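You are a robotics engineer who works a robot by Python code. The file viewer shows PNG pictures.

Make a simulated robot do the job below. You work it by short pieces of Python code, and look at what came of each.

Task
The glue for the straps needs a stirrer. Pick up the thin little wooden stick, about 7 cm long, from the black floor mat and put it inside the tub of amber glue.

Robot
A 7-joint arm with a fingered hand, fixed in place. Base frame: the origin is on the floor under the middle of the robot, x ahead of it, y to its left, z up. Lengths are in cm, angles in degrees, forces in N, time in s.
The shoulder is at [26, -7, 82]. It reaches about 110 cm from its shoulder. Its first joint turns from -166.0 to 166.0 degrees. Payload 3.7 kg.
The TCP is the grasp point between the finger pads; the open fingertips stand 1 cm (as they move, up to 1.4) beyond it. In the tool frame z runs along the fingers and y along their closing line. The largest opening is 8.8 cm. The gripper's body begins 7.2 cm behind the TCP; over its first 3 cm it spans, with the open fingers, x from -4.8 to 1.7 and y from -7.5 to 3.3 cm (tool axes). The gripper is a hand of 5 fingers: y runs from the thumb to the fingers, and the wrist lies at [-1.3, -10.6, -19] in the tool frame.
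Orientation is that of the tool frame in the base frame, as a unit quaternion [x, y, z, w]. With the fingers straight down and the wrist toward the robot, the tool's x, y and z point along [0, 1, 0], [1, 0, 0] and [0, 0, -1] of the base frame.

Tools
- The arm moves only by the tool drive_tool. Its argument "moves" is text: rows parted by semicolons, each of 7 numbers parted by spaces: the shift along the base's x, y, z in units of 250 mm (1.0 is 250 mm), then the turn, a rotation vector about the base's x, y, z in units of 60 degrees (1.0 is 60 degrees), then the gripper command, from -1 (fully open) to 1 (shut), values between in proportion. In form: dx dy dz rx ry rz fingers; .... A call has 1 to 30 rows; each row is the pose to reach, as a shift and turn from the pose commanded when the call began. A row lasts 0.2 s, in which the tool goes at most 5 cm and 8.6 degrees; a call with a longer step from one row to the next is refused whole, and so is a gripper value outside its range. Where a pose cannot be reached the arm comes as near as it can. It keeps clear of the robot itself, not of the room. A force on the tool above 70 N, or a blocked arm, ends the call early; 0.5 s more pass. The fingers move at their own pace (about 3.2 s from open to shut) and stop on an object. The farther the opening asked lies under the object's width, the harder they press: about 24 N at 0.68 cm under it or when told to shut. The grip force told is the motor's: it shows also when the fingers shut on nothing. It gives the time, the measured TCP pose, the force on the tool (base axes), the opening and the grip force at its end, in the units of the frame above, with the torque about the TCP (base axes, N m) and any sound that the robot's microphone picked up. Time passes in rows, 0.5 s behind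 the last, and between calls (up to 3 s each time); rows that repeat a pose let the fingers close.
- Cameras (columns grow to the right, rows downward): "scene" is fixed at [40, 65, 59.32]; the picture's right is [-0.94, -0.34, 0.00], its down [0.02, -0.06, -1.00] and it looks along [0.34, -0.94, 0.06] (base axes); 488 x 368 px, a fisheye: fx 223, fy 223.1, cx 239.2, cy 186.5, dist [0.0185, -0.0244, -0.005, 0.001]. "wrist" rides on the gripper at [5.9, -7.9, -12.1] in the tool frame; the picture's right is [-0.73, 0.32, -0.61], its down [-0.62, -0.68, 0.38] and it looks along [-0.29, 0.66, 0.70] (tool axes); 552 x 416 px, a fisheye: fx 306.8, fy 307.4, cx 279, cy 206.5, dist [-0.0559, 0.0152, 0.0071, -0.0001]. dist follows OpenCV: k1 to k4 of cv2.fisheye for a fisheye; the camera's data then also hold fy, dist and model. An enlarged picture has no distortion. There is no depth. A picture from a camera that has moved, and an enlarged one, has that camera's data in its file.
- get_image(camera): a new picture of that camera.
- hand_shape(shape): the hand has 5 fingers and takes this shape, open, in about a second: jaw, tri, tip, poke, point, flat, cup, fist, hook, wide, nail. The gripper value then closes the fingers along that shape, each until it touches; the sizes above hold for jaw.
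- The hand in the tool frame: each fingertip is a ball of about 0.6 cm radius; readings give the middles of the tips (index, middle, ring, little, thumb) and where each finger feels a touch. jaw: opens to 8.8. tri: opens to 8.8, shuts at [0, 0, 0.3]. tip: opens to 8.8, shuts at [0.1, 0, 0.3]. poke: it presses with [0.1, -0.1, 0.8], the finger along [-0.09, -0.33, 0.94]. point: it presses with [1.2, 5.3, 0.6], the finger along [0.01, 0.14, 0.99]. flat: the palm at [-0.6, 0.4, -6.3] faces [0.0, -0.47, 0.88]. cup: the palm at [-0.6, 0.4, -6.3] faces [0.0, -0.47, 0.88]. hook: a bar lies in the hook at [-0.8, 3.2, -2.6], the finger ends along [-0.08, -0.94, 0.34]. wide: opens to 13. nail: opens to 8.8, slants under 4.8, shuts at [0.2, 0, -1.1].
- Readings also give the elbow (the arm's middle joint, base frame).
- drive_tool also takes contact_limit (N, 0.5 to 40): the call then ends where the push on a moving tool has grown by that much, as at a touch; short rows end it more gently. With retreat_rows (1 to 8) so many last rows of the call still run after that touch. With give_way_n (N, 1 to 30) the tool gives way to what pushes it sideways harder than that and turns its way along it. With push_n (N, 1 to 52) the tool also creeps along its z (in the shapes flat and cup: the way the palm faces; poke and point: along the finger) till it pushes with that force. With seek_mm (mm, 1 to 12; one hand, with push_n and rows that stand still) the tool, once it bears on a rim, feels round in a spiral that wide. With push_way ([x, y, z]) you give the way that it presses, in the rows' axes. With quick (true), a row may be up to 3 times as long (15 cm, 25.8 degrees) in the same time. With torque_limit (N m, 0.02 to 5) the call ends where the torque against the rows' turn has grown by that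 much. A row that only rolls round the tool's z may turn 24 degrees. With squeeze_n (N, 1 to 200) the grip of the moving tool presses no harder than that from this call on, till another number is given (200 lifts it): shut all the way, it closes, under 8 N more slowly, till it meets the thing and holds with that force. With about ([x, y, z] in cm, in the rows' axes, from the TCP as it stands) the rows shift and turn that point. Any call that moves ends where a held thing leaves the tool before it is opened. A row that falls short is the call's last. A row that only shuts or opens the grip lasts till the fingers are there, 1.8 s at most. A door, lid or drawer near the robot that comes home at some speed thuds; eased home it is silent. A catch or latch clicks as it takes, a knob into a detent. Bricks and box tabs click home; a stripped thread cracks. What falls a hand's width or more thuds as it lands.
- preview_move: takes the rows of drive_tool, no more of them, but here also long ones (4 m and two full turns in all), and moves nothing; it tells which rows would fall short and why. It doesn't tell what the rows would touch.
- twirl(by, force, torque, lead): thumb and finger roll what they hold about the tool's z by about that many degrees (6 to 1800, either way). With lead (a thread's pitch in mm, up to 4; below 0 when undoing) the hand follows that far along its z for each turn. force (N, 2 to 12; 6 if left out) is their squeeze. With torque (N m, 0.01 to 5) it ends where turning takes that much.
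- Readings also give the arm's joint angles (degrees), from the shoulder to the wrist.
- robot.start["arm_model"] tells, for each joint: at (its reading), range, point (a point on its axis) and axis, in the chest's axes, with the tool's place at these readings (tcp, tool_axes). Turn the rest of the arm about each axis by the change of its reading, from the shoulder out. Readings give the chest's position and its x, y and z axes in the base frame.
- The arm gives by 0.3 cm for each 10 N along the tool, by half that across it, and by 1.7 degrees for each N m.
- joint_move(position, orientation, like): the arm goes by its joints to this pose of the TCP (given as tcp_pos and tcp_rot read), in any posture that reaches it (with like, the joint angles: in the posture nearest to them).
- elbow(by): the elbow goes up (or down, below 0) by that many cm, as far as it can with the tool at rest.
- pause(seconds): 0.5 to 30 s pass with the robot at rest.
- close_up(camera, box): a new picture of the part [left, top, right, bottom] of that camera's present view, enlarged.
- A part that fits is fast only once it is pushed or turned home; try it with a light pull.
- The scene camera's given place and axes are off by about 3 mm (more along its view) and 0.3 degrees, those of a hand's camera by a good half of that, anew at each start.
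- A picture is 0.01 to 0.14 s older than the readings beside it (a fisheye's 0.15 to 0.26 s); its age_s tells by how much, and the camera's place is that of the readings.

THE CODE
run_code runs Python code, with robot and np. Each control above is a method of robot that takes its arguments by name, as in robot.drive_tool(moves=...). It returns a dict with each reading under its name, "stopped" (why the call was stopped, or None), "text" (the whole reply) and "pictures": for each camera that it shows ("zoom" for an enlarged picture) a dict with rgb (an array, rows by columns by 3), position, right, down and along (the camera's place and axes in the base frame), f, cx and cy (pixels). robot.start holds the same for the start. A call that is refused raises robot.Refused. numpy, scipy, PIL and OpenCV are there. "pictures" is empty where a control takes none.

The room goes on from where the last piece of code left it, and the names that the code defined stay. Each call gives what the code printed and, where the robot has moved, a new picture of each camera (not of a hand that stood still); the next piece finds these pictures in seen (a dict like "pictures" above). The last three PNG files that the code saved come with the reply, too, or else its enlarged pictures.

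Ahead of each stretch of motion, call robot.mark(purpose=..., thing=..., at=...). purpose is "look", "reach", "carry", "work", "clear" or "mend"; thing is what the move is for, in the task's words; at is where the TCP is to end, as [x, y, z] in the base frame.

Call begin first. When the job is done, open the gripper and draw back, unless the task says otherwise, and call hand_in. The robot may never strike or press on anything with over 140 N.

Request:
begin()

```text
The code runs in /workdir/runs/start0.
time_s: 0.0
tcp_pos: [55.5, -9.62, 25.54]
tcp_rot: [0.708, 0.707, 0.0, 0.0]
force: [-0.6, 0.1, 0.6]
torque: [0.04, -0.01, 0.02]
opening: 8.76
gripper_force: 0.0
shape: jaw
fingertips: [[0.55, 4.89, 0.2], [-0.94, 4.99, 0.34], [-2.31, 4.99, 0.07], [-3.56, 4.82, -1.61], [-0.05, -4.96, 0.05]]
joint angles: [3.5, 92.5, -4.1, 134.2, -5.2, -83.7, 0.3]
elbow: [72.48, -10.13, 75.7]
chest position: [25.83, -0.22, 82.19]
chest axes: [[1.0, 0.0003, 0.0021], [-0.0003, 1.0, 0.003], [-0.0021, -0.003, 1.0]]
at 0 s; pictures: scene, wrist
```

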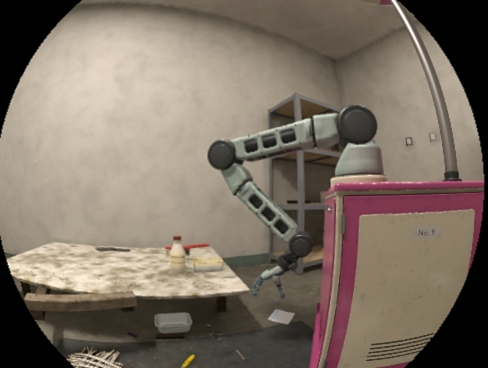

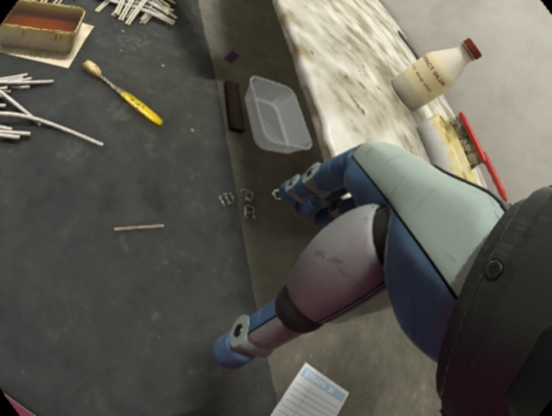

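```python
import numpy as np, cv2
from PIL import Image
print(robot.start.keys())
for k,p in robot.start['pictures'].items():
    print(k,{a:b for a,b in p.items() if a!='rgb'})
print(robot.start['arm_model'])
z1=robot.close_up(camera='wrist',box=[90,190,190,265])
z2=robot.close_up(camera='wrist',box=[0,0,130,98])
z3=robot.close_up(camera='scene',box=[140,278,280,368])
for z in (z1,z2,z3):
    print(z['text']); print({a:b for a,b in z['pictures']['zoom'].items() if a!='rgb'})
```

```text
dict_keys(['stopped', 'text', 'time_s', 'tcp_pos', 'tcp_rot', 'force', 'torque', 'opening', 'gripper_force', 'shape', 'fingertips', 'joint angles', 'elbow', 'chest position', 'chest axes', 'pictures', 'arm_model'])
scene {'position': array([40.  , 65.  , 59.32]), 'right': array([-0.9406, -0.3394,  0.    ]), 'down': array([ 0.022 , -0.0609, -0.9979]), 'along': array([ 0.3387, -0.9387,  0.0647]), 'f': 223.0, 'cx': 239.2, 'cy': 186.5, 'fy': 223.1, 'dist': array([ 0.0185, -0.0244, -0.005 ,  0.001 ]), 'model': 'fisheye', 'age_s': 0.233}
wrist {'position': array([47.59, -3.59, 37.69]), 'right': array([ 0.3222, -0.7272,  0.6061]), 'down': array([-0.68  , -0.6233, -0.3862]), 'along': array([ 0.6586, -0.2877, -0.6954]), 'f': 306.8, 'cx': 279.0, 'cy': 206.5, 'fy': 307.4, 'dist': array([-0.0559,  0.0152,  0.0071, -0.0001]), 'model': 'fisheye', 'age_s': 0.18}
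{'at': [3.52, 92.5, -4.05, 134.16, -5.18, -83.73, 0.29], 'range': [[-164.0, 164.0], [-84.0, 118.0], [-147.0, 147.0], [2.0, 147.0], [-164.0, 164.0], [-115.0, 115.0], [-172.0, 172.0]], 'point': [[0.14, -6.8, -16.1], [0.17, -6.76, -0.1], [14.12, -7.62, -0.74], [46.46, -9.92, -6.39], [39.65, -10.42, -18.48], [19.11, -10.64, -37.69], [23.3, -10.67, -43.29]], 'axis': [[-0.0021, -0.003, -1.0], [0.0614, 0.9981, -0.0031], [0.9971, -0.0615, -0.0455], [0.058, 0.9956, -0.0737], [-0.7303, -0.008, -0.683], [-0.0036, 1.0, -0.0078], [0.5993, -0.0041, -0.8005]], 'slides': [False, False, False, False, False, False, False], 'tcp': [29.64, -9.48, -56.71], 'tool_axes': [[0.0004, 1.0, -0.0048], [1.0, -0.0004, -0.0032], [-0.0032, -0.0048, -1.0]]}
4.10 times; it has an f, cx and cy of its own
{'position': array([47.59, -3.59, 37.69]), 'right': array([ 0.3222, -0.7272,  0.6061]), 'down': array([-0.68  , -0.6233, -0.3862]), 'along': array([ 0.6586, -0.2877, -0.6954]), 'f': 1258.2, 'cx': 929.5, 'cy': 172.1, 'age_s': 0.18}
1.04 times; it has an f, cx and cy of its own
{'position': array([47.59, -3.59, 37.69]), 'right': array([ 0.3222, -0.7272,  0.6061]), 'down': array([-0.68  , -0.6233, -0.3862]), 'along': array([ 0.6586, -0.2877, -0.6954]), 'f': 318.7, 'cx': 683.2, 'cy': 683.2, 'age_s': 0.18}
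2.47 times; it has an f, cx and cy of its own
{'position': array([40.  , 65.  , 59.32]), 'right': array([-0.9406, -0.3394,  0.    ]), 'down': array([ 0.022 , -0.0609, -0.9979]), 'along': array([ 0.3387, -0.9387,  0.0647]), 'f': 549.8, 'cx': 354.9, 'cy': -200.8, 'age_s': 0.233}
at 0 s; pictures: 002_zoom.png, 003_zoom.png, 004_zoom.png
```

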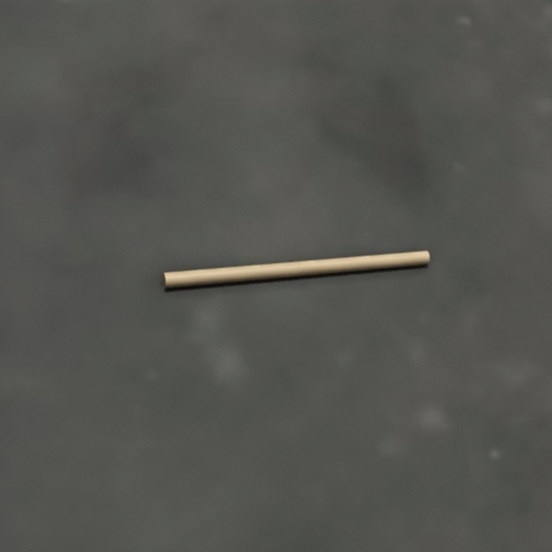

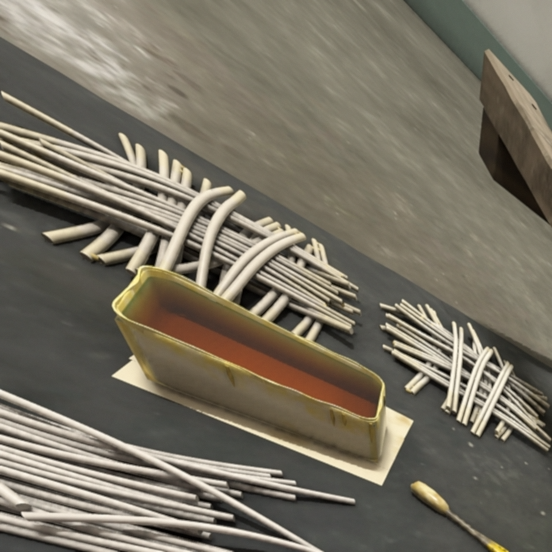

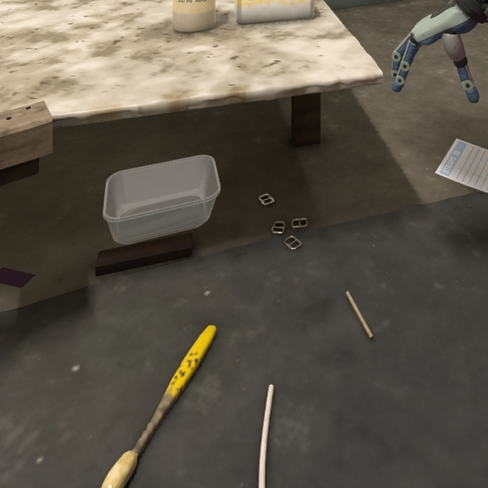

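```python
def ray(p,u,v):
    if p.get('model')=='fisheye':
        K=np.array([[p['f'],0,p['cx']],[0,p['fy'],p['cy']],[0,0,1.]])
        x,y=cv2.fisheye.undistortPoints(np.array([[[u,v]]],float),K,np.array(p['dist'],float))[0,0]
    else:
        x=(u-p['cx'])/p['f'];y=(v-p['cy'])/p['f']
    d=x*np.array(p['right'])+y*np.array(p['down'])+np.array(p['along'])
    return np.array(p['position'],float),d/np.linalg.norm(d)
def onz(p,u,v,z):
    o,d=ray(p,u,v);return o+d*(z-o[2])/d[2]
def tri(*rs):
    A=np.zeros((3,3));b=np.zeros(3)
    for o,d in rs:
        M=np.eye(3)-np.outer(d,d);A+=M;b+=M@o
    x=np.linalg.solve(A,b)
    return x,[np.linalg.norm(np.cross(x-o,d)) for o,d in rs]
def proj(p,X):
    X=np.array(X,float)-p['position']
    c=np.array([X@p['right'],X@p['down'],X@p['along']])
    if p.get('model')=='fisheye':
        K=np.array([[p['f'],0,p['cx']],[0,p['fy'],p['cy']],[0,0,1.]])
        return cv2.fisheye.projectPoints(c.reshape(1,1,3),np.zeros(3),np.zeros(3),K,np.array(p['dist'],float))[0][0,0]
    return np.array([p['cx']+p['f']*c[0]/c[2],p['cy']+p['f']*c[1]/c[2]])
np.set_printoptions(precision=2,suppress=True)
Z1,Z2,Z3=[z['pictures']['zoom'] for z in (z1,z2,z3)]
print(Z1['rgb'].shape,Z3['rgb'].shape)
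print(tri(ray(Z1,165,280),ray(Z3,372,337)))
print(tri(ray(Z1,429,258),ray(Z3,348,292)))
print('brush end',tri(ray(robot.start['pictures']['wrist'],162,124),ray(Z3,213,326)))
print('cord end',tri(ray(robot.start['pictures']['wrist'],103,144),ray(Z3,271,385)))
for z in (0.3,0.6,1): print(z,onz(Z1,165,280,z),onz(Z1,429,258,z),onz(Z3,372,337,z),onz(Z3,348,292,z))
for uv in [(112,376),(383,484),(413,421),(377,459),(150,381)]: print(uv,onz(Z2,*uv,0.5))
z4=robot.close_up(camera='scene',box=[215,335,265,368])
z5=robot.close_up(camera='scene',box=[40,290,200,368])
z6=robot.close_up(camera='wrist',box=[0,0,100,70])
Z4,Z5,Z6=[z['pictures']['zoom'] for z in (z4,z5,z6)]
```

```text
(552, 552, 3) (488, 488, 3)
(array([61.36, -0.17,  0.43]), [np.float64(0.024826421057006033), np.float64(0.024826421057015442)])
(array([66.28, -5.17,  0.46]), [np.float64(0.018941123908611742), np.float64(0.018941123908616422)])
brush end (array([79.62,  5.21,  0.72]), [np.float64(0.013276018653674896), np.float64(0.013276018653674167)])
cord end (array([69.64,  9.21,  0.78]), [np.float64(0.006742907475447632), np.float64(0.006742907475444581)])
0.3 [61.38 -0.16  0.3 ] [66.38 -5.18  0.3 ] [61.43 -0.33  0.3 ] [66.33 -5.35  0.3 ]
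0.6 [61.27 -0.18  0.6 ] [66.23 -5.17  0.6 ] [61.32  0.    0.6 ] [66.2  -4.99  0.6 ]
1 [61.12 -0.22  1.  ] [66.03 -5.15  1.  ] [61.18  0.45  1.  ] [66.02 -4.52  1.  ]
(112, 376) [67.03 39.06  0.5 ]
(383, 484) [75.9  24.96  0.5 ]
(413, 421) [87.01 31.52  0.5 ]
(377, 459) [78.18 27.81  0.5 ]
(150, 381) [68.75 38.49  0.5 ]
at 0 s; pictures: 005_zoom.png, 006_zoom.png, 007_zoom.png
```

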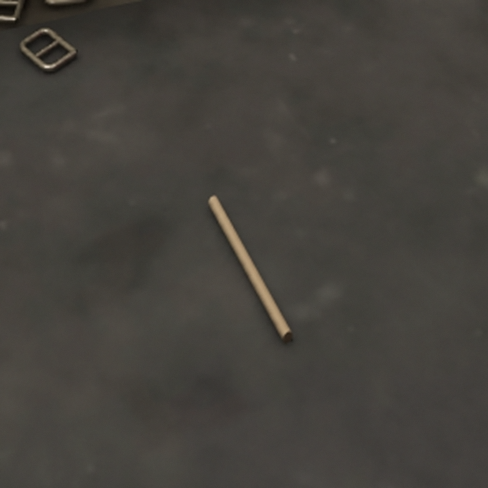

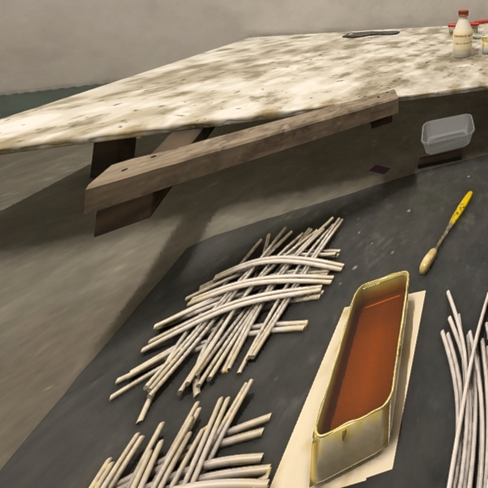

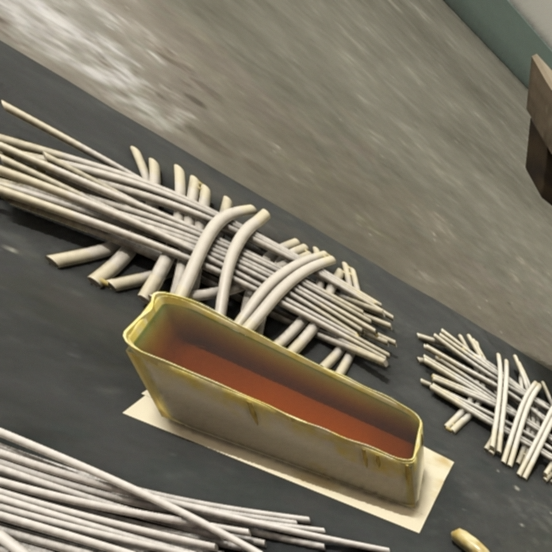

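```python
prs=[((357,288),(419,413)),((407,273),(416,461)),((390,405),(125,338)),((315,435),(158,294))]
C=[]
for a,b in prs:
    x,e=tri(ray(Z5,*a),ray(Z6,*b));C.append(x);print(x,e)
C=np.array(C);print(C.mean(0))
print('paper',tri(ray(Z5,426,291),ray(Z6,420,532)),tri(ray(Z5,393,469),ray(Z6,123,412)))
print(tri(ray(Z1,165,280),ray(Z4,288,338)),tri(ray(Z1,429,258),ray(Z4,212,199)))
d=np.array([63.8,-2.7,.45])-Z1['position'];print('dia',16/Z1['f']*(d@Z1['along']))
```

```text
[83.76 32.28  5.58] [np.float64(0.030009622098321354), np.float64(0.030009622098322187)]
[78.1  27.49  5.35] [np.float64(0.2954031535132013), np.float64(0.29540315351321417)]
[68.81 38.69  5.54] [np.float64(0.2114317947496317), np.float64(0.2114317947496493)]
[74.59 43.24  5.41] [np.float64(0.38252661663164433), np.float64(0.38252661663162874)]
[76.31 35.43  5.47]
paper (array([75.84, 25.04,  0.32]), [np.float64(0.07392588948096247), np.float64(0.07392588948095881)]) (array([67.16, 39.32,  0.34]), [np.float64(0.002218758788606596), np.float64(0.0022187587886108033)])
(array([61.37, -0.16,  0.33]), [np.float64(0.0015434884754464823), np.float64(0.0015434884754445175)]) (array([66.38, -5.18,  0.37]), [np.float64(0.028222221143674148), np.float64(0.028222221143680965)])
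dia 0.4618222730885391
at 0 s; pictures: none, as the robot has not moved
```

```python
from scipy.spatial.transform import Rotation as R
W0=robot.start['pictures']['wrist'];S0=robot.start['pictures']['scene']
print('leg',onz(Z3,305,146,0))
print('bottle cap',tri(ray(W0,472,47),ray(S0,177,237)),'bottle base',tri(ray(W0,404,92),ray(S0,178,271)))
for z in (20,22,24): print(z,onz(Z3,383,76,z),onz(Z3,55,115,z),onz(W0,275,10,z),onz(W0,326,155,z))
Rdown=R.from_matrix(np.array([[0,1,0],[1,0,0],[0,0,-1.]]).T)
def rows(dp,rv,g,n,g0=None):
    out=[]
    for i in range(1,n+1):
        t=i/n;s=t*t*(3-2*t)
        out.append(list(np.array(dp)*s/25)+list(np.array(rv)*s/60)+[g])
    return out
def txt(rs): return '; '.join(' '.join('%.5f'%v for v in r) for r in rs)
cmd=np.array(robot.start['tcp_pos'])
stick=np.array([63.87,-2.67,0.4])
tgt=np.array([64.0,-2.8,4.5])
print(robot.preview_move(moves=txt(rows(tgt-cmd,[0,0,45],0.66,14)+[list((np.array(p)-cmd)/25)+[0,0,a/60,0.66] for p,a in [([64,-2.8,0],45),([64,-2.8,12],45),([76.3,35.4,12],40),([76.3,35.4,5],40)]]))['text'])
```

```text
leg [ 86.  -34.4   0. ]
bottle cap (array([102.97, -22.04,  41.76]), [np.float64(0.14845937204244922), np.float64(0.14845937204243664)]) bottle base (array([102.86, -21.76,  25.  ]), [np.float64(0.05763495669973629), np.float64(0.057634956699739434)])
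20 [ 67.1  -23.64  20.  ] [106.84   4.02  20.  ] [98.26  5.05 20.  ] [ 74.9  -13.35  20.  ]
22 [ 65.72 -19.13  22.  ] [103.44   7.12  22.  ] [92.53  4.07 22.  ] [ 71.81 -12.24  22.  ]
24 [ 64.35 -14.62  24.  ] [100.04  10.23  24.  ] [86.8  3.1 24. ] [ 68.72 -11.14  24.  ]
every row is in reach
fingertips at the last pose, as now bent (base frame): [[79.8, 39.0, 4.8], [80.8, 38.0, 4.7], [81.7, 36.9, 5.0], [82.4, 35.8, 6.6], [72.6, 32.3, 4.9]]
at 0 s; pictures: scene, wrist
```

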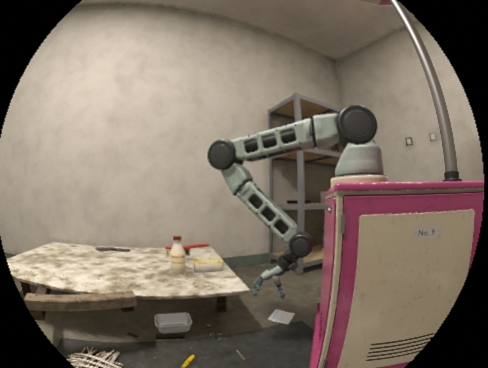

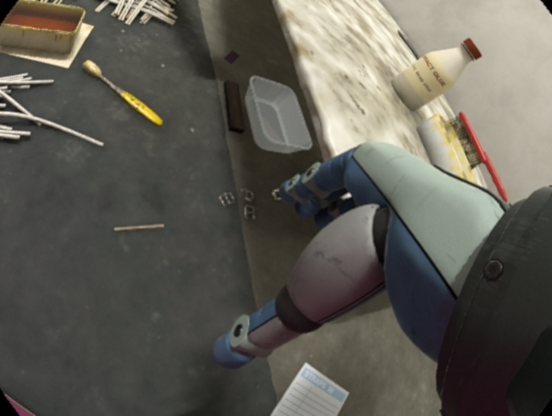

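```python
z7=robot.close_up(camera='scene',box=[210,215,320,315])
z8=robot.close_up(camera='wrist',box=[240,0,440,200])
z9=robot.close_up(camera='wrist',box=[260,170,500,410])
Z7,Z8,Z9=[z['pictures']['zoom'] for z in (z7,z8,z9)]
for Z in (Z7,Z8,Z9): print(Z['f'],Z['cx'],Z['cy'])
```

```text
844.6 125.1 -99.0
592.9 101.6 564.5
440.2 32.8 70.6
at 0 s; pictures: 010_zoom.png, 011_zoom.png, 012_zoom.png
```

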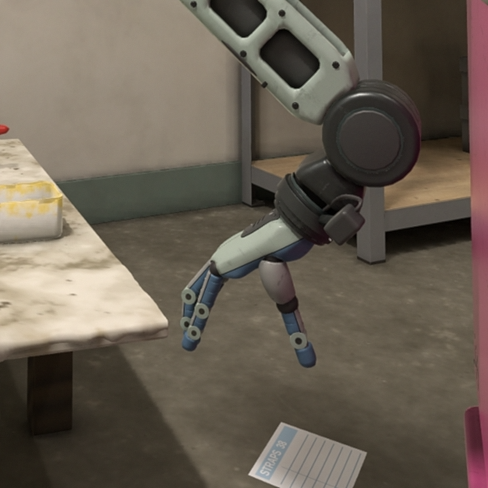

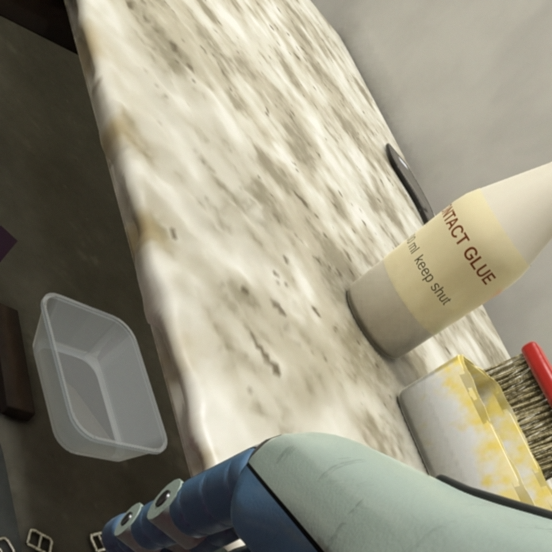

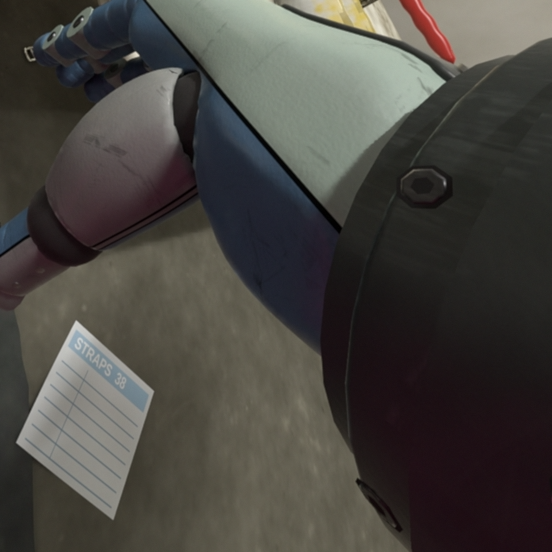

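```python
def plane(p,a,b):
    o,d1=ray(p,*a);_,d2=ray(p,*b);n=np.cross(d1,d2);return o,n/np.linalg.norm(n)
def hit(pl,r):
    o,n=pl;q,d=r;return q+d*((o-q)@n)/(d@n)
pl_low=plane(Z8,(78,55),(189,470)); pl_top=plane(Z8,(95,55),(207,465))
print('low',hit(pl_low,ray(Z7,166,337)),hit(pl_low,ray(Z7,0,361)),hit(pl_low,ray(Z3,56,123)))
print('top',hit(pl_top,ray(Z7,167,324)),hit(pl_top,ray(Z7,0,347)),hit(pl_top,ray(Z3,56,113)))
for z in (23,24,25): print(z,onz(Z7,167,324,z),onz(Z7,20,140,z),onz(Z7,0,347,z),onz(Z8,207,465,z),onz(Z8,95,55,z))
wr=np.array([44.9,-10.8,44.5]);print(proj(Z7,wr),'wrist radius',50/Z7['f']*((wr-Z7['position'])@Z7['along']-4))
am=robot.start['arm_model'];cp=np.array(robot.start['chest position']);ca=np.array(robot.start['chest axes']).T
def fk(q):
    P=np.array(am['point'],float);A=np.array(am['axis'],float);t=np.array(am['tcp'],float);T=np.array(am['tool_axes']).T
    for i in range(7):
        r=R.from_rotvec(A[i]/np.linalg.norm(A[i])*np.radians(q[i]-am['at'][i]))
        for j in range(i+1,7):
            P[j]=P[i]+r.apply(P[j]-P[i]);A[j]=r.apply(A[j])
        t=P[i]+r.apply(t-P[i]);T=r.as_matrix()@T
    return (ca@P.T).T+cp,(ca@A.T).T,ca@t+cp,ca@T
print(fk(am['at']))
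```

```text
low [ 65.06 -16.18  22.26] [78.12 -6.7  22.07] [98.32 11.61 23.98]
top [ 64.72 -15.45  23.82] [77.94 -6.34 23.5 ] [98.48 11.51 25.09]
23 [ 65.3  -17.31  23.  ] [117.08 -87.45  23.  ] [78.47 -7.33 23.  ] [ 70.91 -12.37  23.  ] [96.76  6.57 23.  ]
24 [ 64.6  -15.05  24.  ] [114.96 -83.25  24.  ] [77.41 -5.34 24.  ] [ 69.32 -11.77  24.  ] [93.41  5.88 24.  ]
25 [ 63.91 -12.78  25.  ] [112.84 -79.06  25.  ] [76.35 -3.35 25.  ] [ 67.73 -11.17  25.  ] [90.07  5.18 25.  ]
[373.32 130.36] wrist radius 4.0169450627515975
(array([[ 26.01,  -6.97,  66.07],
       [ 26.  ,  -6.98,  82.07],
       [ 39.95,  -7.83,  81.46],
       [ 72.31, -10.11,  75.87],
       [ 65.52, -10.57,  63.76],
       [ 45.02, -10.74,  44.51],
       [ 49.22, -10.75,  38.92]]), array([[ 0.  , -0.  , -1.  ],
       [ 0.06,  1.  ,  0.  ],
       [ 1.  , -0.06, -0.04],
       [ 0.06,  1.  , -0.07],
       [-0.73, -0.01, -0.68],
       [-0.  ,  1.  , -0.  ],
       [ 0.6 , -0.  , -0.8 ]]), array([55.59, -9.52, 25.51]), array([[ 0.,  1., -0.],
       [ 1., -0., -0.],
       [-0., -0., -1.]]))
at 0 s; pictures: none, as the robot has not moved
```

```python
from scipy.optimize import least_squares
for h in (0,3,4,5,6): print(h,proj(Z7,np.array([45.02,-10.74+h,44.51])))
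def Rt(a): return (R.from_euler('z',a,degrees=True)*Rdown)
def ik(p,a,q0):
    def f(q):
        _,_,t,T=fk(q)
        return np.r_[(t-p),(R.from_matrix(T)*Rt(a).inv()).as_rotvec()*30,(q-q0)*0.002]
    return least_squares(f,q0).x
cor=np.array([64.7,-15.4]);e1=np.array([.82,.57]);e2=np.array([.57,-.82])
def dtab(X):
    u=(X[:2]-cor)@e1;v=(X[:2]-cor)@e2
    return np.linalg.norm([min(u,0),min(v,0),max(X[2]-24.3,22-X[2],0)])
for a in (35,40,45):
  for z in (5,-0.5):
    q=ik(np.array([63.8,-2.6,z]),a,np.array(am['at']));P,A,t,T=fk(q)
    print(a,z,q,'elbow',P[3],'wrist',P[5],A[5],'d',round(dtab(P[5]),1),round(min(dtab(P[5]+(P[4]-P[5])*s) for s in np.linspace(0,1,30)),1))
```

```text
0 [371.81 130.28]
3 [369.42 137.4 ]
4 [368.57 139.9 ]
5 [367.71 142.48]
6 [366.82 145.12]
35 5 [ -8.9  109.37  -9.21  95.74 -23.21 -63.61  -2.66] elbow [68.22 -1.03 62.71] wrist [55.84 -9.7  23.98] [-0.54  0.84  0.03] d 10.5 10.2
35 -0.5 [ -8.72 115.87  -9.22  85.72 -23.06 -60.31  -1.12] elbow [65.8  -1.54 58.01] wrist [55.84 -9.7  18.48] [-0.56  0.83  0.01] d 11.1 9.7
40 5 [-10.11 109.52 -10.96  95.1  -26.78 -63.81  -2.57] elbow [68.06 -0.27 62.61] wrist [ 56.49 -10.37  23.98] [-0.61  0.79  0.03] d 9.6 9.4
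40 -0.5 [ -9.92 116.05 -11.02  85.06 -26.55 -60.58  -0.76] elbow [65.63 -0.85 57.9 ] wrist [ 56.49 -10.37  18.48] [-0.63  0.77  0.01] d 10.2 9.1
45 5 [-11.38 109.74 -12.74  94.39 -30.26 -64.11  -2.45] elbow [67.87  0.52 62.48] wrist [ 57.2  -10.98  23.98] [-0.68  0.73  0.03] d 8.7 8.6
45 -0.5 [-11.18 116.29 -12.84  84.32 -29.93 -60.97  -0.39] elbow [65.43 -0.12 57.76] wrist [ 57.2  -10.98  18.48] [-0.7   0.71  0.  ] d 9.4 8.4
at 0 s; pictures: none, as the robot has not moved
```

```python
tgt=np.array([63.85,-2.65,3.0])
robot.mark(purpose='reach',thing='thin little wooden stick',at=tgt.tolist())
r=robot.hand_shape(shape='nail');print(r['text'])
cmd=np.array(robot.start['tcp_pos']);dp=tgt-cmd
ss=lambda t:(lambda u:u*u*(3-2*u))(min(max(t,0),1))
n=14;rs=[]
for i in range(1,n+1):
    t=i/n
    rs.append([dp[0]*ss(t)/25,dp[1]*ss(t/0.75)/25,dp[2]*ss(t)/25,0,0,42*ss(t)/60,0.66])
r=robot.drive_tool(moves=txt(rs));print(r['text']);cmd=tgt.copy();ang=42
```

```text
time_s: 0.9
tcp_pos: [55.46, -9.64, 25.55]
tcp_rot: [0.708, 0.707, 0.0, 0.0]
force: [-0.1, -0.3, 0.2]
torque: [-0.01, -0.02, -0.01]
opening: 8.61
gripper_force: 0.1
shape: nail
fingertips: [[0.12, 4.81, 0.19], [-0.75, -0.28, -3.63], [-2.06, -0.56, -4.16], [-3.15, -0.64, -4.78], [-0.05, -4.96, 0.05]]
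joint angles: [3.5, 92.5, -4.0, 134.2, -5.2, -83.8, 0.3]
elbow: [72.48, -10.13, 75.7]
chest position: [25.81, -0.25, 82.16]
chest axes: [[1.0, -0.0001, 0.0019], [0.0001, 1.0, 0.0032], [-0.0019, -0.0032, 1.0]]
time_s: 4.8
tcp_pos: [63.94, -2.66, 2.99]
tcp_rot: [0.407, 0.914, 0.002, 0.001]
force: [0.1, -0.3, -0.4]
torque: [0.01, 0.0, 0.0]
opening: 1.48
gripper_force: 0.1
shape: nail
fingertips: [[0.18, 1.37, -1.05], [-0.8, -0.3, -3.86], [-2.12, -0.57, -4.67], [-3.09, -0.59, -5.22], [0.21, -1.36, -1.19]]
joint angles: [-8.4, 111.6, -10.2, 90.9, -29.1, -61.3, -4.0]
elbow: [67.6, -1.49, 60.93]
joints allow a turn about the tool's z of: [320.0, -220.0]
chest position: [25.82, -0.22, 82.16]
chest axes: [[1.0, -0.0001, 0.0019], [0.0, 1.0, 0.003], [-0.0019, -0.003, 1.0]]
at 5 s; pictures: scene, wrist
```

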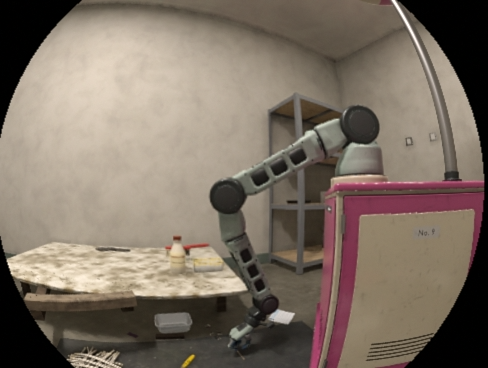

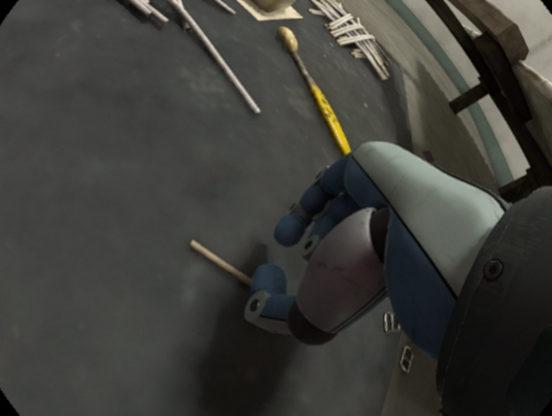

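```python
za=robot.close_up(camera='wrist',box=[175,190,335,350])
zb=robot.close_up(camera='scene',box=[215,325,265,368])
zc=robot.close_up(camera='scene',box=[215,250,315,368])
ZA,ZB,ZC=[z['pictures']['zoom'] for z in (za,zb,zc)]
for X in ([61.37,-.16,.4],[66.35,-5.18,.4]): print(proj(ZA,X),proj(ZB,X))
Rm=R.from_quat(r['tcp_rot'])
for i in (0,4):
    X=np.array(r['tcp_pos'])+Rm.apply(r['fingertips'][i]);print(X,proj(ZA,X),proj(ZB,X))
```

```text
[ 86.1 163.4] [280.46 368.63]
[387.71 362.41] [218.48 254.61]
[64.83 -1.61  4.05] [389.69 144.57] [221.88 241.51]
[62.78 -3.42  4.17] [336.87 280.14] [273.52 222.14]
at 5 s; pictures: 016_zoom.png, 017_zoom.png, 018_zoom.png
```

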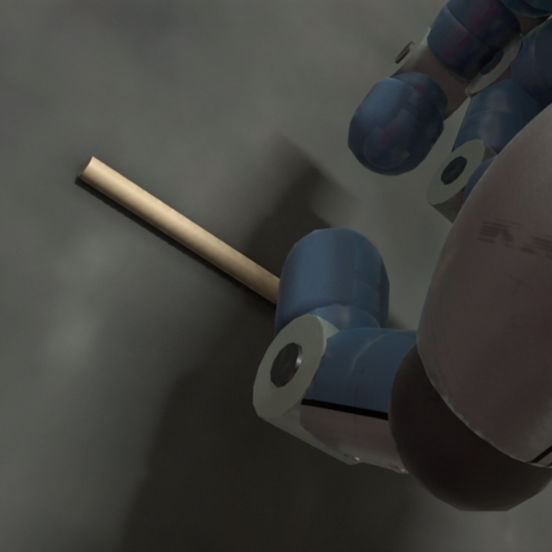

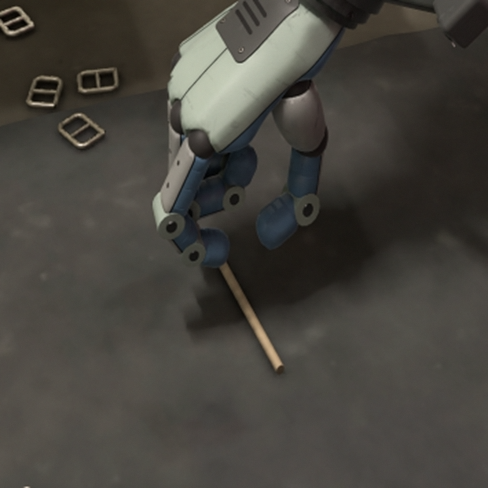

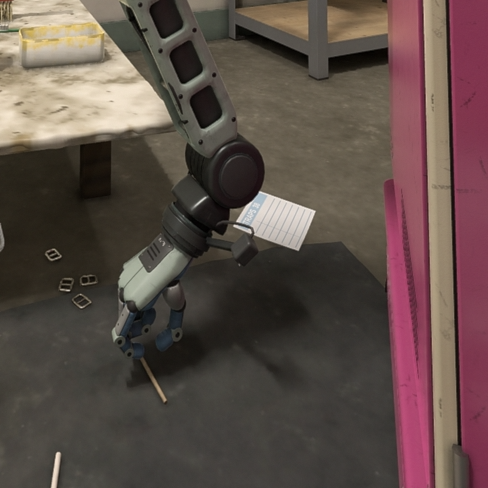

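```python
print(tri(ray(ZA,87,168),ray(ZB,280,369),ray(Z1,165,280)))
tgt=np.array([63.8,-2.7,0.25])
robot.mark(purpose='reach',thing='thin little wooden stick',at=[63.8,-2.7,-0.3])
r=robot.drive_tool(moves=txt(rows(tgt-cmd,[0,0,2],0.66,5)),contact_limit=4);print(r['text']);ang=44
r=robot.drive_tool(moves=txt([[0,0,0,0,0,0,0.66]]*4),push_n=3);print(r['text'])
za=robot.close_up(camera='wrist',box=[175,170,335,330])
zb=robot.close_up(camera='scene',box=[215,325,265,368])
```

```text
(array([61.39, -0.19,  0.34]), [np.float64(0.03269568026217518), np.float64(0.018386260546952495), np.float64(0.041613219191027076)])
time_s: 6.5
tcp_pos: [63.77, -2.55, 0.12]
tcp_rot: [0.391, 0.92, 0.003, -0.001]
force: [0.1, 0.4, -0.7]
torque: [-0.02, 0.02, -0.02]
opening: 1.48
gripper_force: 0.1
shape: nail
fingertips: [[0.18, 1.37, -1.05], [-0.8, -0.3, -3.86], [-2.12, -0.57, -4.67], [-3.09, -0.59, -5.22], [0.21, -1.36, -1.19]]
joint angles: [-8.1, 115.0, -10.5, 85.5, -30.9, -59.8, -3.5]
elbow: [66.43, -2.09, 58.78]
joints allow a turn about the tool's z of: [290.0, -220.0]
chest position: [25.82, -0.22, 82.16]
chest axes: [[1.0, 0.0, 0.002], [0.0, 1.0, 0.003], [-0.002, -0.003, 1.0]]
time_s: 7.6
tcp_pos: [64.0, -2.66, -0.09]
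tcp_rot: [0.391, 0.92, 0.004, 0.0]
force: [0.6, -0.2, 0.3]
mean force: [0.09, -0.17, -0.15]
torque: [-0.04, 0.02, 0.02]
opening: 1.48
gripper_force: 0.1
shape: nail
fingertips: [[0.18, 1.37, -1.05], [-0.8, -0.3, -3.86], [-2.12, -0.57, -4.67], [-3.09, -0.59, -5.22], [0.21, -1.36, -1.19]]
joint angles: [-8.0, 115.4, -10.5, 84.8, -31.0, -59.6, -3.4]
elbow: [66.01, -2.07, 58.35]
joints allow a turn about the tool's z of: [290.0, -210.0]
chest position: [25.82, -0.22, 82.16]
chest axes: [[1.0, 0.0, 0.002], [0.0, 1.0, 0.0031], [-0.002, -0.0031, 1.0]]
at 8 s; pictures: scene, wrist, 021_zoom.png, 022_zoom.png
```

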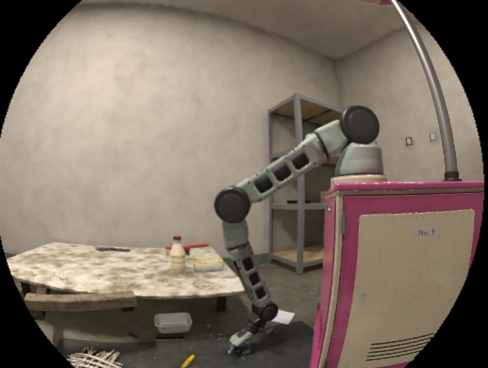

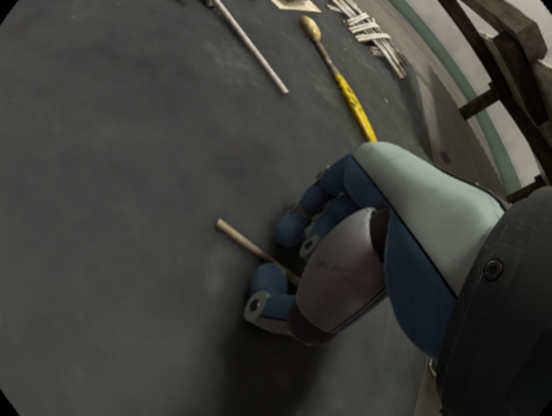

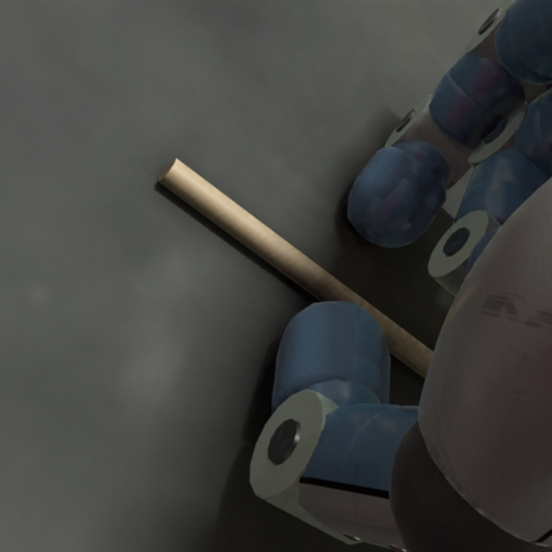

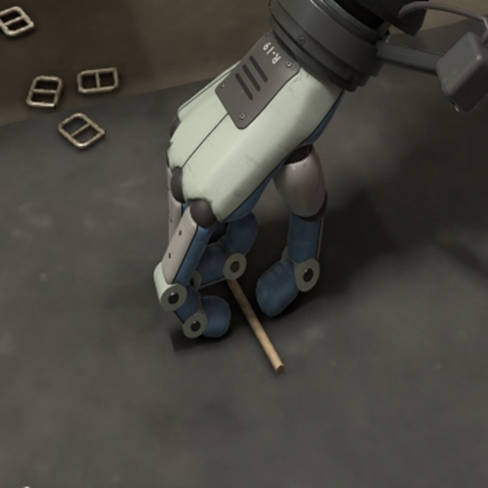

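```python
r=robot.drive_tool(moves=txt([[-0.003,-0.002,0,0,0,0,0.66]]*7),push_n=3);print(r['text'])
fz=r.get('mean force',r['force'])[2]
if max(fz,r['force'][2])>1.5:
    r=robot.drive_tool(moves=txt([[0,0,0,0,0,0,1]]*3),push_n=3,squeeze_n=5);print(r['text'])
za=robot.close_up(camera='wrist',box=[175,170,335,330])
zb=robot.close_up(camera='scene',box=[215,325,265,368])
```

```text
time_s: 9.1
tcp_pos: [63.8, -2.64, -0.18]
tcp_rot: [0.391, 0.92, 0.004, 0.0]
force: [0.9, 0.6, 3.0]
mean force: [0.59, 0.94, 2.88]
torque: [0.03, 0.01, 0.04]
opening: 1.6
gripper_force: 0.1
shape: nail
fingertips: [[0.2, 1.41, -1.05], [-0.8, -0.3, -3.86], [-2.12, -0.57, -4.67], [-3.09, -0.59, -5.22], [0.21, -1.36, -1.19]]
touch: [[0.42, 0.99, -0.53], -, -, -, -]
joint angles: [-7.9, 115.5, -10.5, 84.7, -31.0, -59.7, -3.4]
elbow: [65.81, -2.25, 58.09]
joints allow a turn about the tool's z of: [290.0, -210.0]
chest position: [25.81, -0.22, 82.16]
chest axes: [[1.0, -0.0001, 0.002], [0.0001, 1.0, 0.0031], [-0.002, -0.0031, 1.0]]
time_s: 11.1
tcp_pos: [63.75, -2.64, -0.16]
tcp_rot: [0.39, 0.921, -0.001, 0.0]
force: [1.0, 0.8, 2.4]
mean force: [0.68, 0.82, 2.24]
torque: [0.05, 0.0, -0.02]
opening: 0.0
gripper_force: 4.9
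shape: nail
fingertips: [[0.27, 0.51, -0.99], [-0.71, -0.34, -4.61], [-2.08, -0.54, -5.2], [-3.11, -0.58, -5.64], [0.21, -0.72, -1.17]]
touch: [[0.26, 0.23, -0.61], -, -, -, [0.06, -0.3, -0.75]]
joint angles: [-8.2, 115.3, -10.5, 84.9, -30.6, -59.2, -3.6]
elbow: [66.3, -2.05, 58.08]
joints allow a turn about the tool's z of: [290.0, -210.0]
chest position: [25.81, -0.22, 82.16]
chest axes: [[1.0, 0.0, 0.002], [0.0, 1.0, 0.003], [-0.002, -0.003, 1.0]]
at 11 s; pictures: scene, wrist, 026_zoom.png, 027_zoom.png
```

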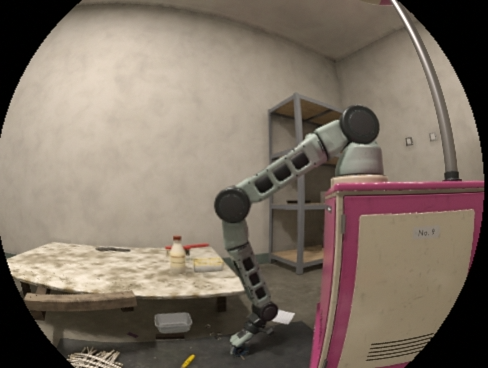

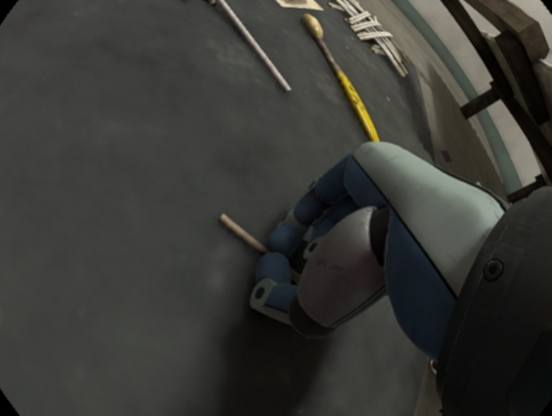

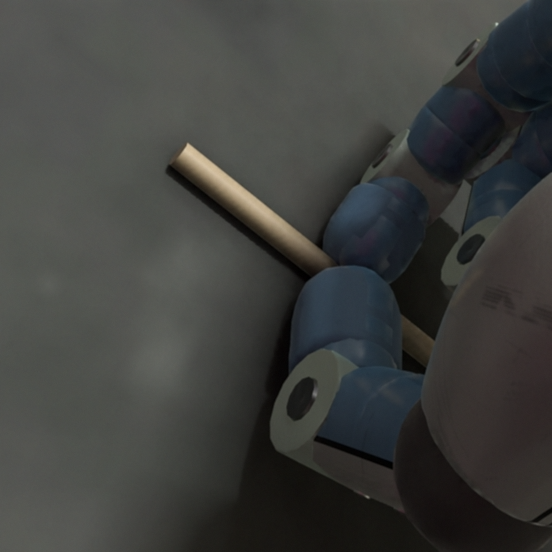

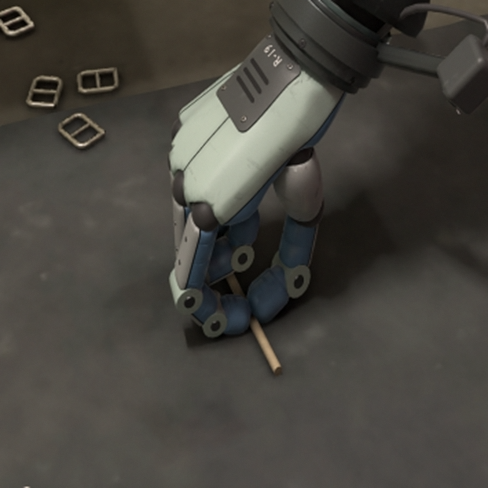

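```python
robot.mark(purpose='carry',thing='thin little wooden stick',at=[63.8,-2.65,3.8])
r=robot.drive_tool(moves=txt([[0,0,0.8*i/25,0,0,0,1] for i in range(1,6)]));print(r['text'])
za=robot.close_up(camera='wrist',box=[175,170,335,330])
zb=robot.close_up(camera='scene',box=[215,325,265,368])
ZA,ZB=[z['pictures']['zoom'] for z in (za,zb)]
```

```text
time_s: 12.5
tcp_pos: [63.7, -2.59, 3.8]
tcp_rot: [0.39, 0.921, 0.0, 0.001]
force: [0.3, -0.4, -0.7]
torque: [-0.02, 0.01, -0.02]
opening: 0.0
gripper_force: 5.3
shape: nail
fingertips: [[0.31, 0.36, -1.02], [-0.69, -0.24, -4.85], [-2.16, -0.48, -5.19], [-3.08, -0.51, -5.87], [0.21, -0.72, -1.17]]
touch: [[0.05, -0.04, -0.57], -, -, -, [0.1, -0.4, -0.6]]
joint angles: [-8.4, 110.6, -10.5, 92.3, -30.5, -61.6, -5.1]
elbow: [67.81, -1.56, 61.46]
joints allow a turn about the tool's z of: [360.0, -210.0]
chest position: [25.82, -0.22, 82.16]
chest axes: [[1.0, -0.0001, 0.0019], [0.0, 1.0, 0.003], [-0.0019, -0.003, 1.0]]
at 13 s; pictures: scene, wrist, 030_zoom.png, 031_zoom.png
```

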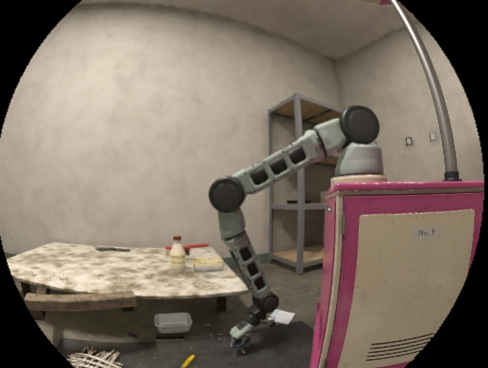

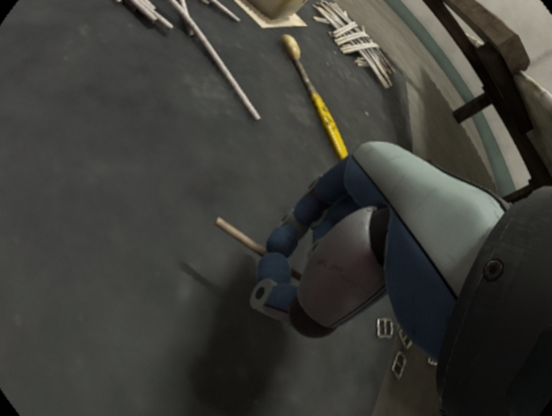

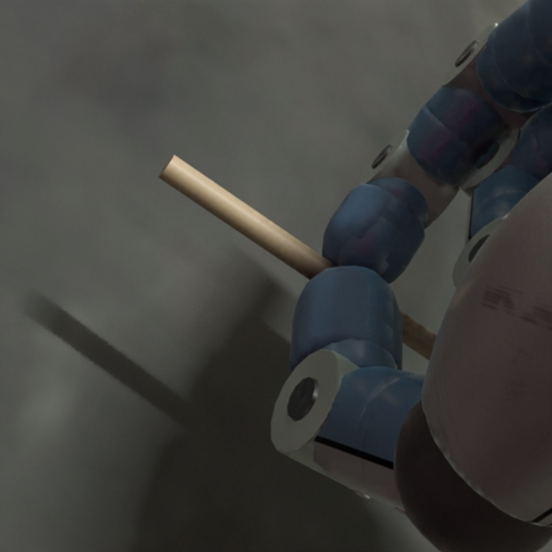

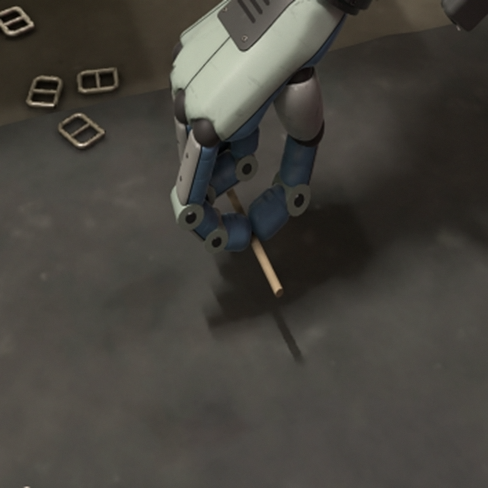

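```python
cmd=np.array([63.75,-2.62,3.82]);tgt=np.array([76.45,35.4,7.5]);dp=tgt-cmd
robot.mark(purpose='carry',thing='thin little wooden stick',at=tgt.tolist())
n=15;rs=[]
for i in range(1,n+1):
    t=i/n
    dz=8.0*ss(t/0.55)-(8.0-dp[2])*ss((t-0.6)/0.4)
    rs.append([dp[0]*ss(t)/25,dp[1]*ss(t)/25,dz/25,0,0,-4*ss(t)/60,1])
print(robot.preview_move(moves=txt(rs))['text'])
r=robot.drive_tool(moves=txt(rs));print(r['text'])
W=r['pictures']['wrist'] if 'wrist' in r['pictures'] else robot.get_image(camera='wrist')['pictures']['wrist']
za=robot.close_up(camera='wrist',box=[110,130,390,410])
zb=robot.close_up(camera='scene',box=[40,290,200,368])
ZA,ZB=[z['pictures']['zoom'] for z in (za,zb)]
for c in C: print(proj(ZA,c))
```

```text
every row is in reach
fingertips at the last pose, as now bent (base frame): [[76.6, 35.8, 8.4], [76.8, 34.7, 12.2], [77.5, 33.4, 12.7], [78.1, 32.7, 13.2], [75.8, 35.0, 8.6]]
time_s: 16.0
tcp_pos: [76.45, 35.31, 7.57]
tcp_rot: [0.421, 0.907, 0.0, -0.002]
force: [0.1, 0.5, 0.3]
torque: [-0.02, 0.01, 0.0]
opening: 0.0
gripper_force: 4.6
shape: nail
fingertips: [[0.31, 0.36, -1.02], [-0.69, -0.24, -4.85], [-2.16, -0.48, -5.19], [-3.08, -0.51, -5.87], [0.21, -0.72, -1.17]]
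touch: [[0.04, 0.04, -0.55], -, -, -, [0.15, -0.33, -0.74]]
joint angles: [-35.0, 104.7, 5.0, 65.5, -0.1, -26.7, -7.9]
elbow: [61.84, 18.54, 66.03]
joints allow a turn about the tool's z of: [100.0, -30.0]
chest position: [25.83, -0.19, 82.28]
chest axes: [[1.0, 0.0, 0.0019], [0.0, 1.0, 0.0025], [-0.0019, -0.0025, 1.0]]
[440.9  248.05]
[400.15 420.21]
[ 39.28 185.76]
[193.08  46.33]
at 16 s; pictures: scene, wrist, 036_zoom.png, 037_zoom.png
```

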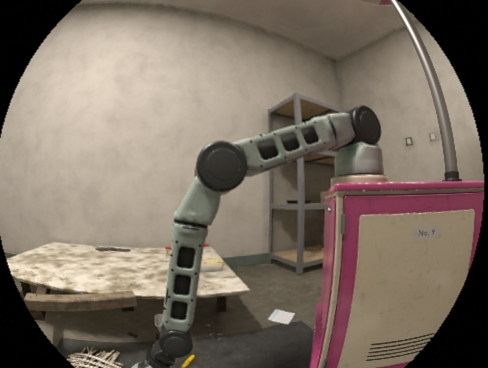

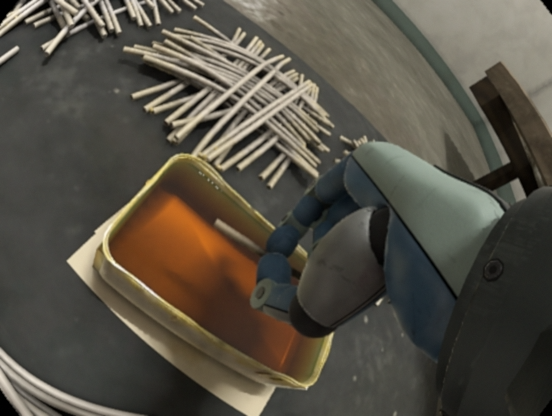

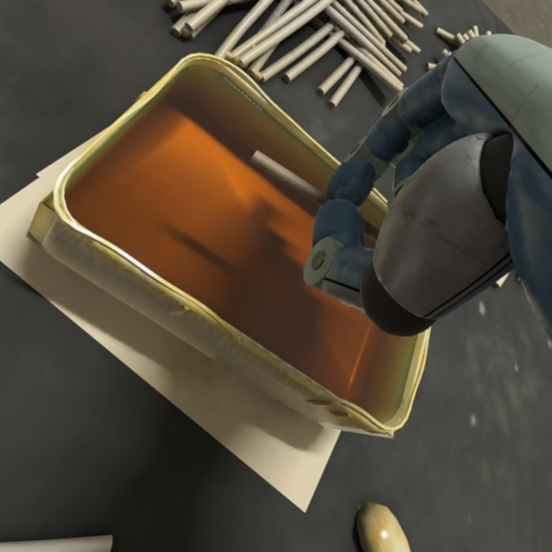

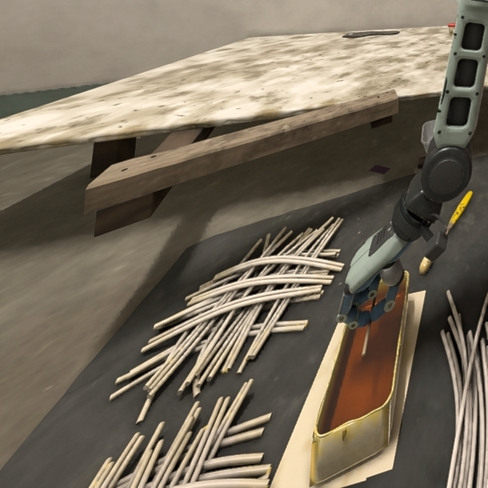

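```python
tp=np.array(r['tcp_pos']);Rm=R.from_quat(r['tcp_rot'])
for uv in [(62,195),(110,135),(165,78),(200,58),(250,85),(320,153),(75,225),(190,300),(290,372),(380,425),(410,400),(425,340)]:
    X=onz(ZA,*uv,5.5);print(uv,X,Rm.inv().apply(X-tp))
a=onz(ZA,250,85,5.5);b=onz(ZA,320,153,5.5);nn=np.cross(b-a,[0,0,1]);nn/=np.linalg.norm(nn)
for uv in [(235,115),(230,128),(225,140),(225,150)]: print('wall',uv,hit((a,nn),ray(ZA,*uv)))
e=tri(ray(ZA,255,157),ray(ZB,364,355));print('stick end',e,Rm.inv().apply(e[0]-tp))
zc=robot.close_up(camera='wrist',box=[95,145,255,305])
zd=robot.close_up(camera='wrist',box=[220,290,340,410])
```

```text
(62, 195) [69.28 38.33  5.5 ] [ 6.92 -3.52  2.1 ]
(110, 135) [70.88 39.95  5.5 ] [ 7.13 -1.26  2.1 ]
(165, 78) [73.11 41.87  5.5 ] [7.16 1.68 2.09]
(200, 58) [74.67 42.67  5.5 ] [6.76 3.4  2.09]
(250, 85) [76.45 41.42  5.5 ] [4.65 3.95 2.08]
(320, 153) [78.73 38.05  5.5 ] [0.61 3.51 2.07]
(75, 225) [69.42 37.41  5.5 ] [ 6.13 -4.01  2.1 ]
(190, 300) [71.89 34.36  5.5 ] [ 2.21 -4.09  2.08]
(290, 372) [74.34 31.05  5.5 ] [-1.9  -4.36  2.07]
(380, 425) [77.05 27.91  5.5 ] [-6.04 -4.31  2.06]
(410, 400) [78.76 27.88  5.5 ] [-7.17 -3.03  2.05]
(425, 340) [80.65 29.31  5.5 ] [-7.3  -0.67  2.04]
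wall (235, 115) [76.71 41.04  3.3 ]
wall (230, 128) [76.86 40.82  2.29]
wall (225, 140) [77.   40.61  1.27]
wall (225, 150) [77.2  40.31  0.62]
stick end (array([74.43, 37.92,  7.29]), [np.float64(0.0521845136378901), np.float64(0.05218451363788373)]) [3.3  0.14 0.29]
at 16 s; pictures: 039_zoom.png, 040_zoom.png
```

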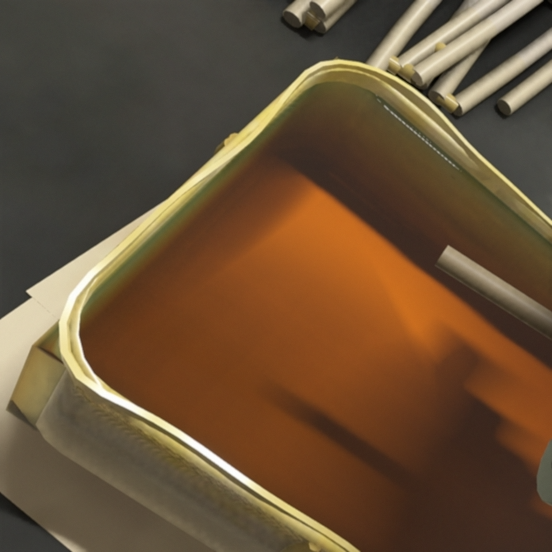

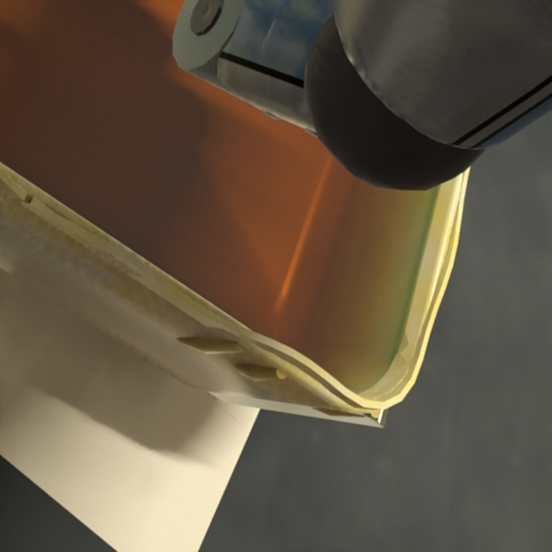

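```python
cmd=np.array([76.45,35.4,7.5])
tgt=np.array([76.45,35.35,4.1])+Rt(40).apply([0,-0.65,0]);print(tgt)
robot.mark(purpose='carry',thing='thin little wooden stick',at=tgt.tolist())
r=robot.drive_tool(moves=txt(rows(tgt-cmd,[0,0,0],1,5)),contact_limit=3);print(r['text'])
if not r['stopped']:
    robot.mark(purpose='clear',thing='thin little wooden stick',at=tgt.tolist())
    r=robot.drive_tool(moves=txt([[0,0,0,0,0,0,0.70]]));print(r['text'])
za=robot.close_up(camera='wrist',box=[110,110,390,390])
zb=robot.close_up(camera='scene',box=[40,290,200,368])
```

```text
[75.95 34.93  4.1 ]
time_s: 18.0
tcp_pos: [76.05, 34.81, 4.04]
tcp_rot: [0.421, 0.907, 0.0, -0.002]
force: [0.8, 0.3, -0.6]
torque: [0.02, -0.03, 0.0]
opening: 0.0
gripper_force: 4.7
shape: nail
fingertips: [[0.31, 0.36, -1.02], [-0.69, -0.24, -4.85], [-2.16, -0.48, -5.19], [-3.08, -0.51, -5.87], [0.21, -0.72, -1.17]]
touch: [[0.02, -0.02, -0.6], -, -, -, [0.1, -0.28, -0.7]]
joint angles: [-35.0, 109.6, 5.2, 59.3, -0.6, -25.4, -7.8]
elbow: [60.71, 17.37, 62.11]
joints allow a turn about the tool's z of: [80.0, -20.0]
chest position: [25.83, -0.19, 82.28]
chest axes: [[1.0, 0.0, 0.0019], [0.0, 1.0, 0.0025], [-0.0019, -0.0025, 1.0]]
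time_s: 19.3
tcp_pos: [76.12, 34.84, 4.08]
tcp_rot: [0.421, 0.907, 0.0, -0.002]
force: [0.4, 0.9, -0.1]
mean force: [0.5, 0.51, 0.47]
torque: [-0.04, 0.09, 0.02]
opening: 1.37
gripper_force: 0.1
shape: nail
fingertips: [[0.2, 1.27, -0.97], [-0.78, -0.29, -3.98], [-2.11, -0.54, -4.67], [-2.99, -0.65, -5.21], [0.24, -1.33, -1.13]]
touch: [-, -, -, -, [0.02, -3.7, -1.18]]
joint angles: [-35.0, 109.5, 5.2, 59.3, -0.6, -25.4, -7.8]
elbow: [60.61, 17.81, 62.71]
joints allow a turn about the tool's z of: [80.0, -20.0]
chest position: [25.83, -0.19, 82.28]
chest axes: [[1.0, 0.0, 0.002], [0.0, 1.0, 0.0025], [-0.002, -0.0025, 1.0]]
at 20 s; pictures: scene, wrist, 043_zoom.png, 044_zoom.png
```

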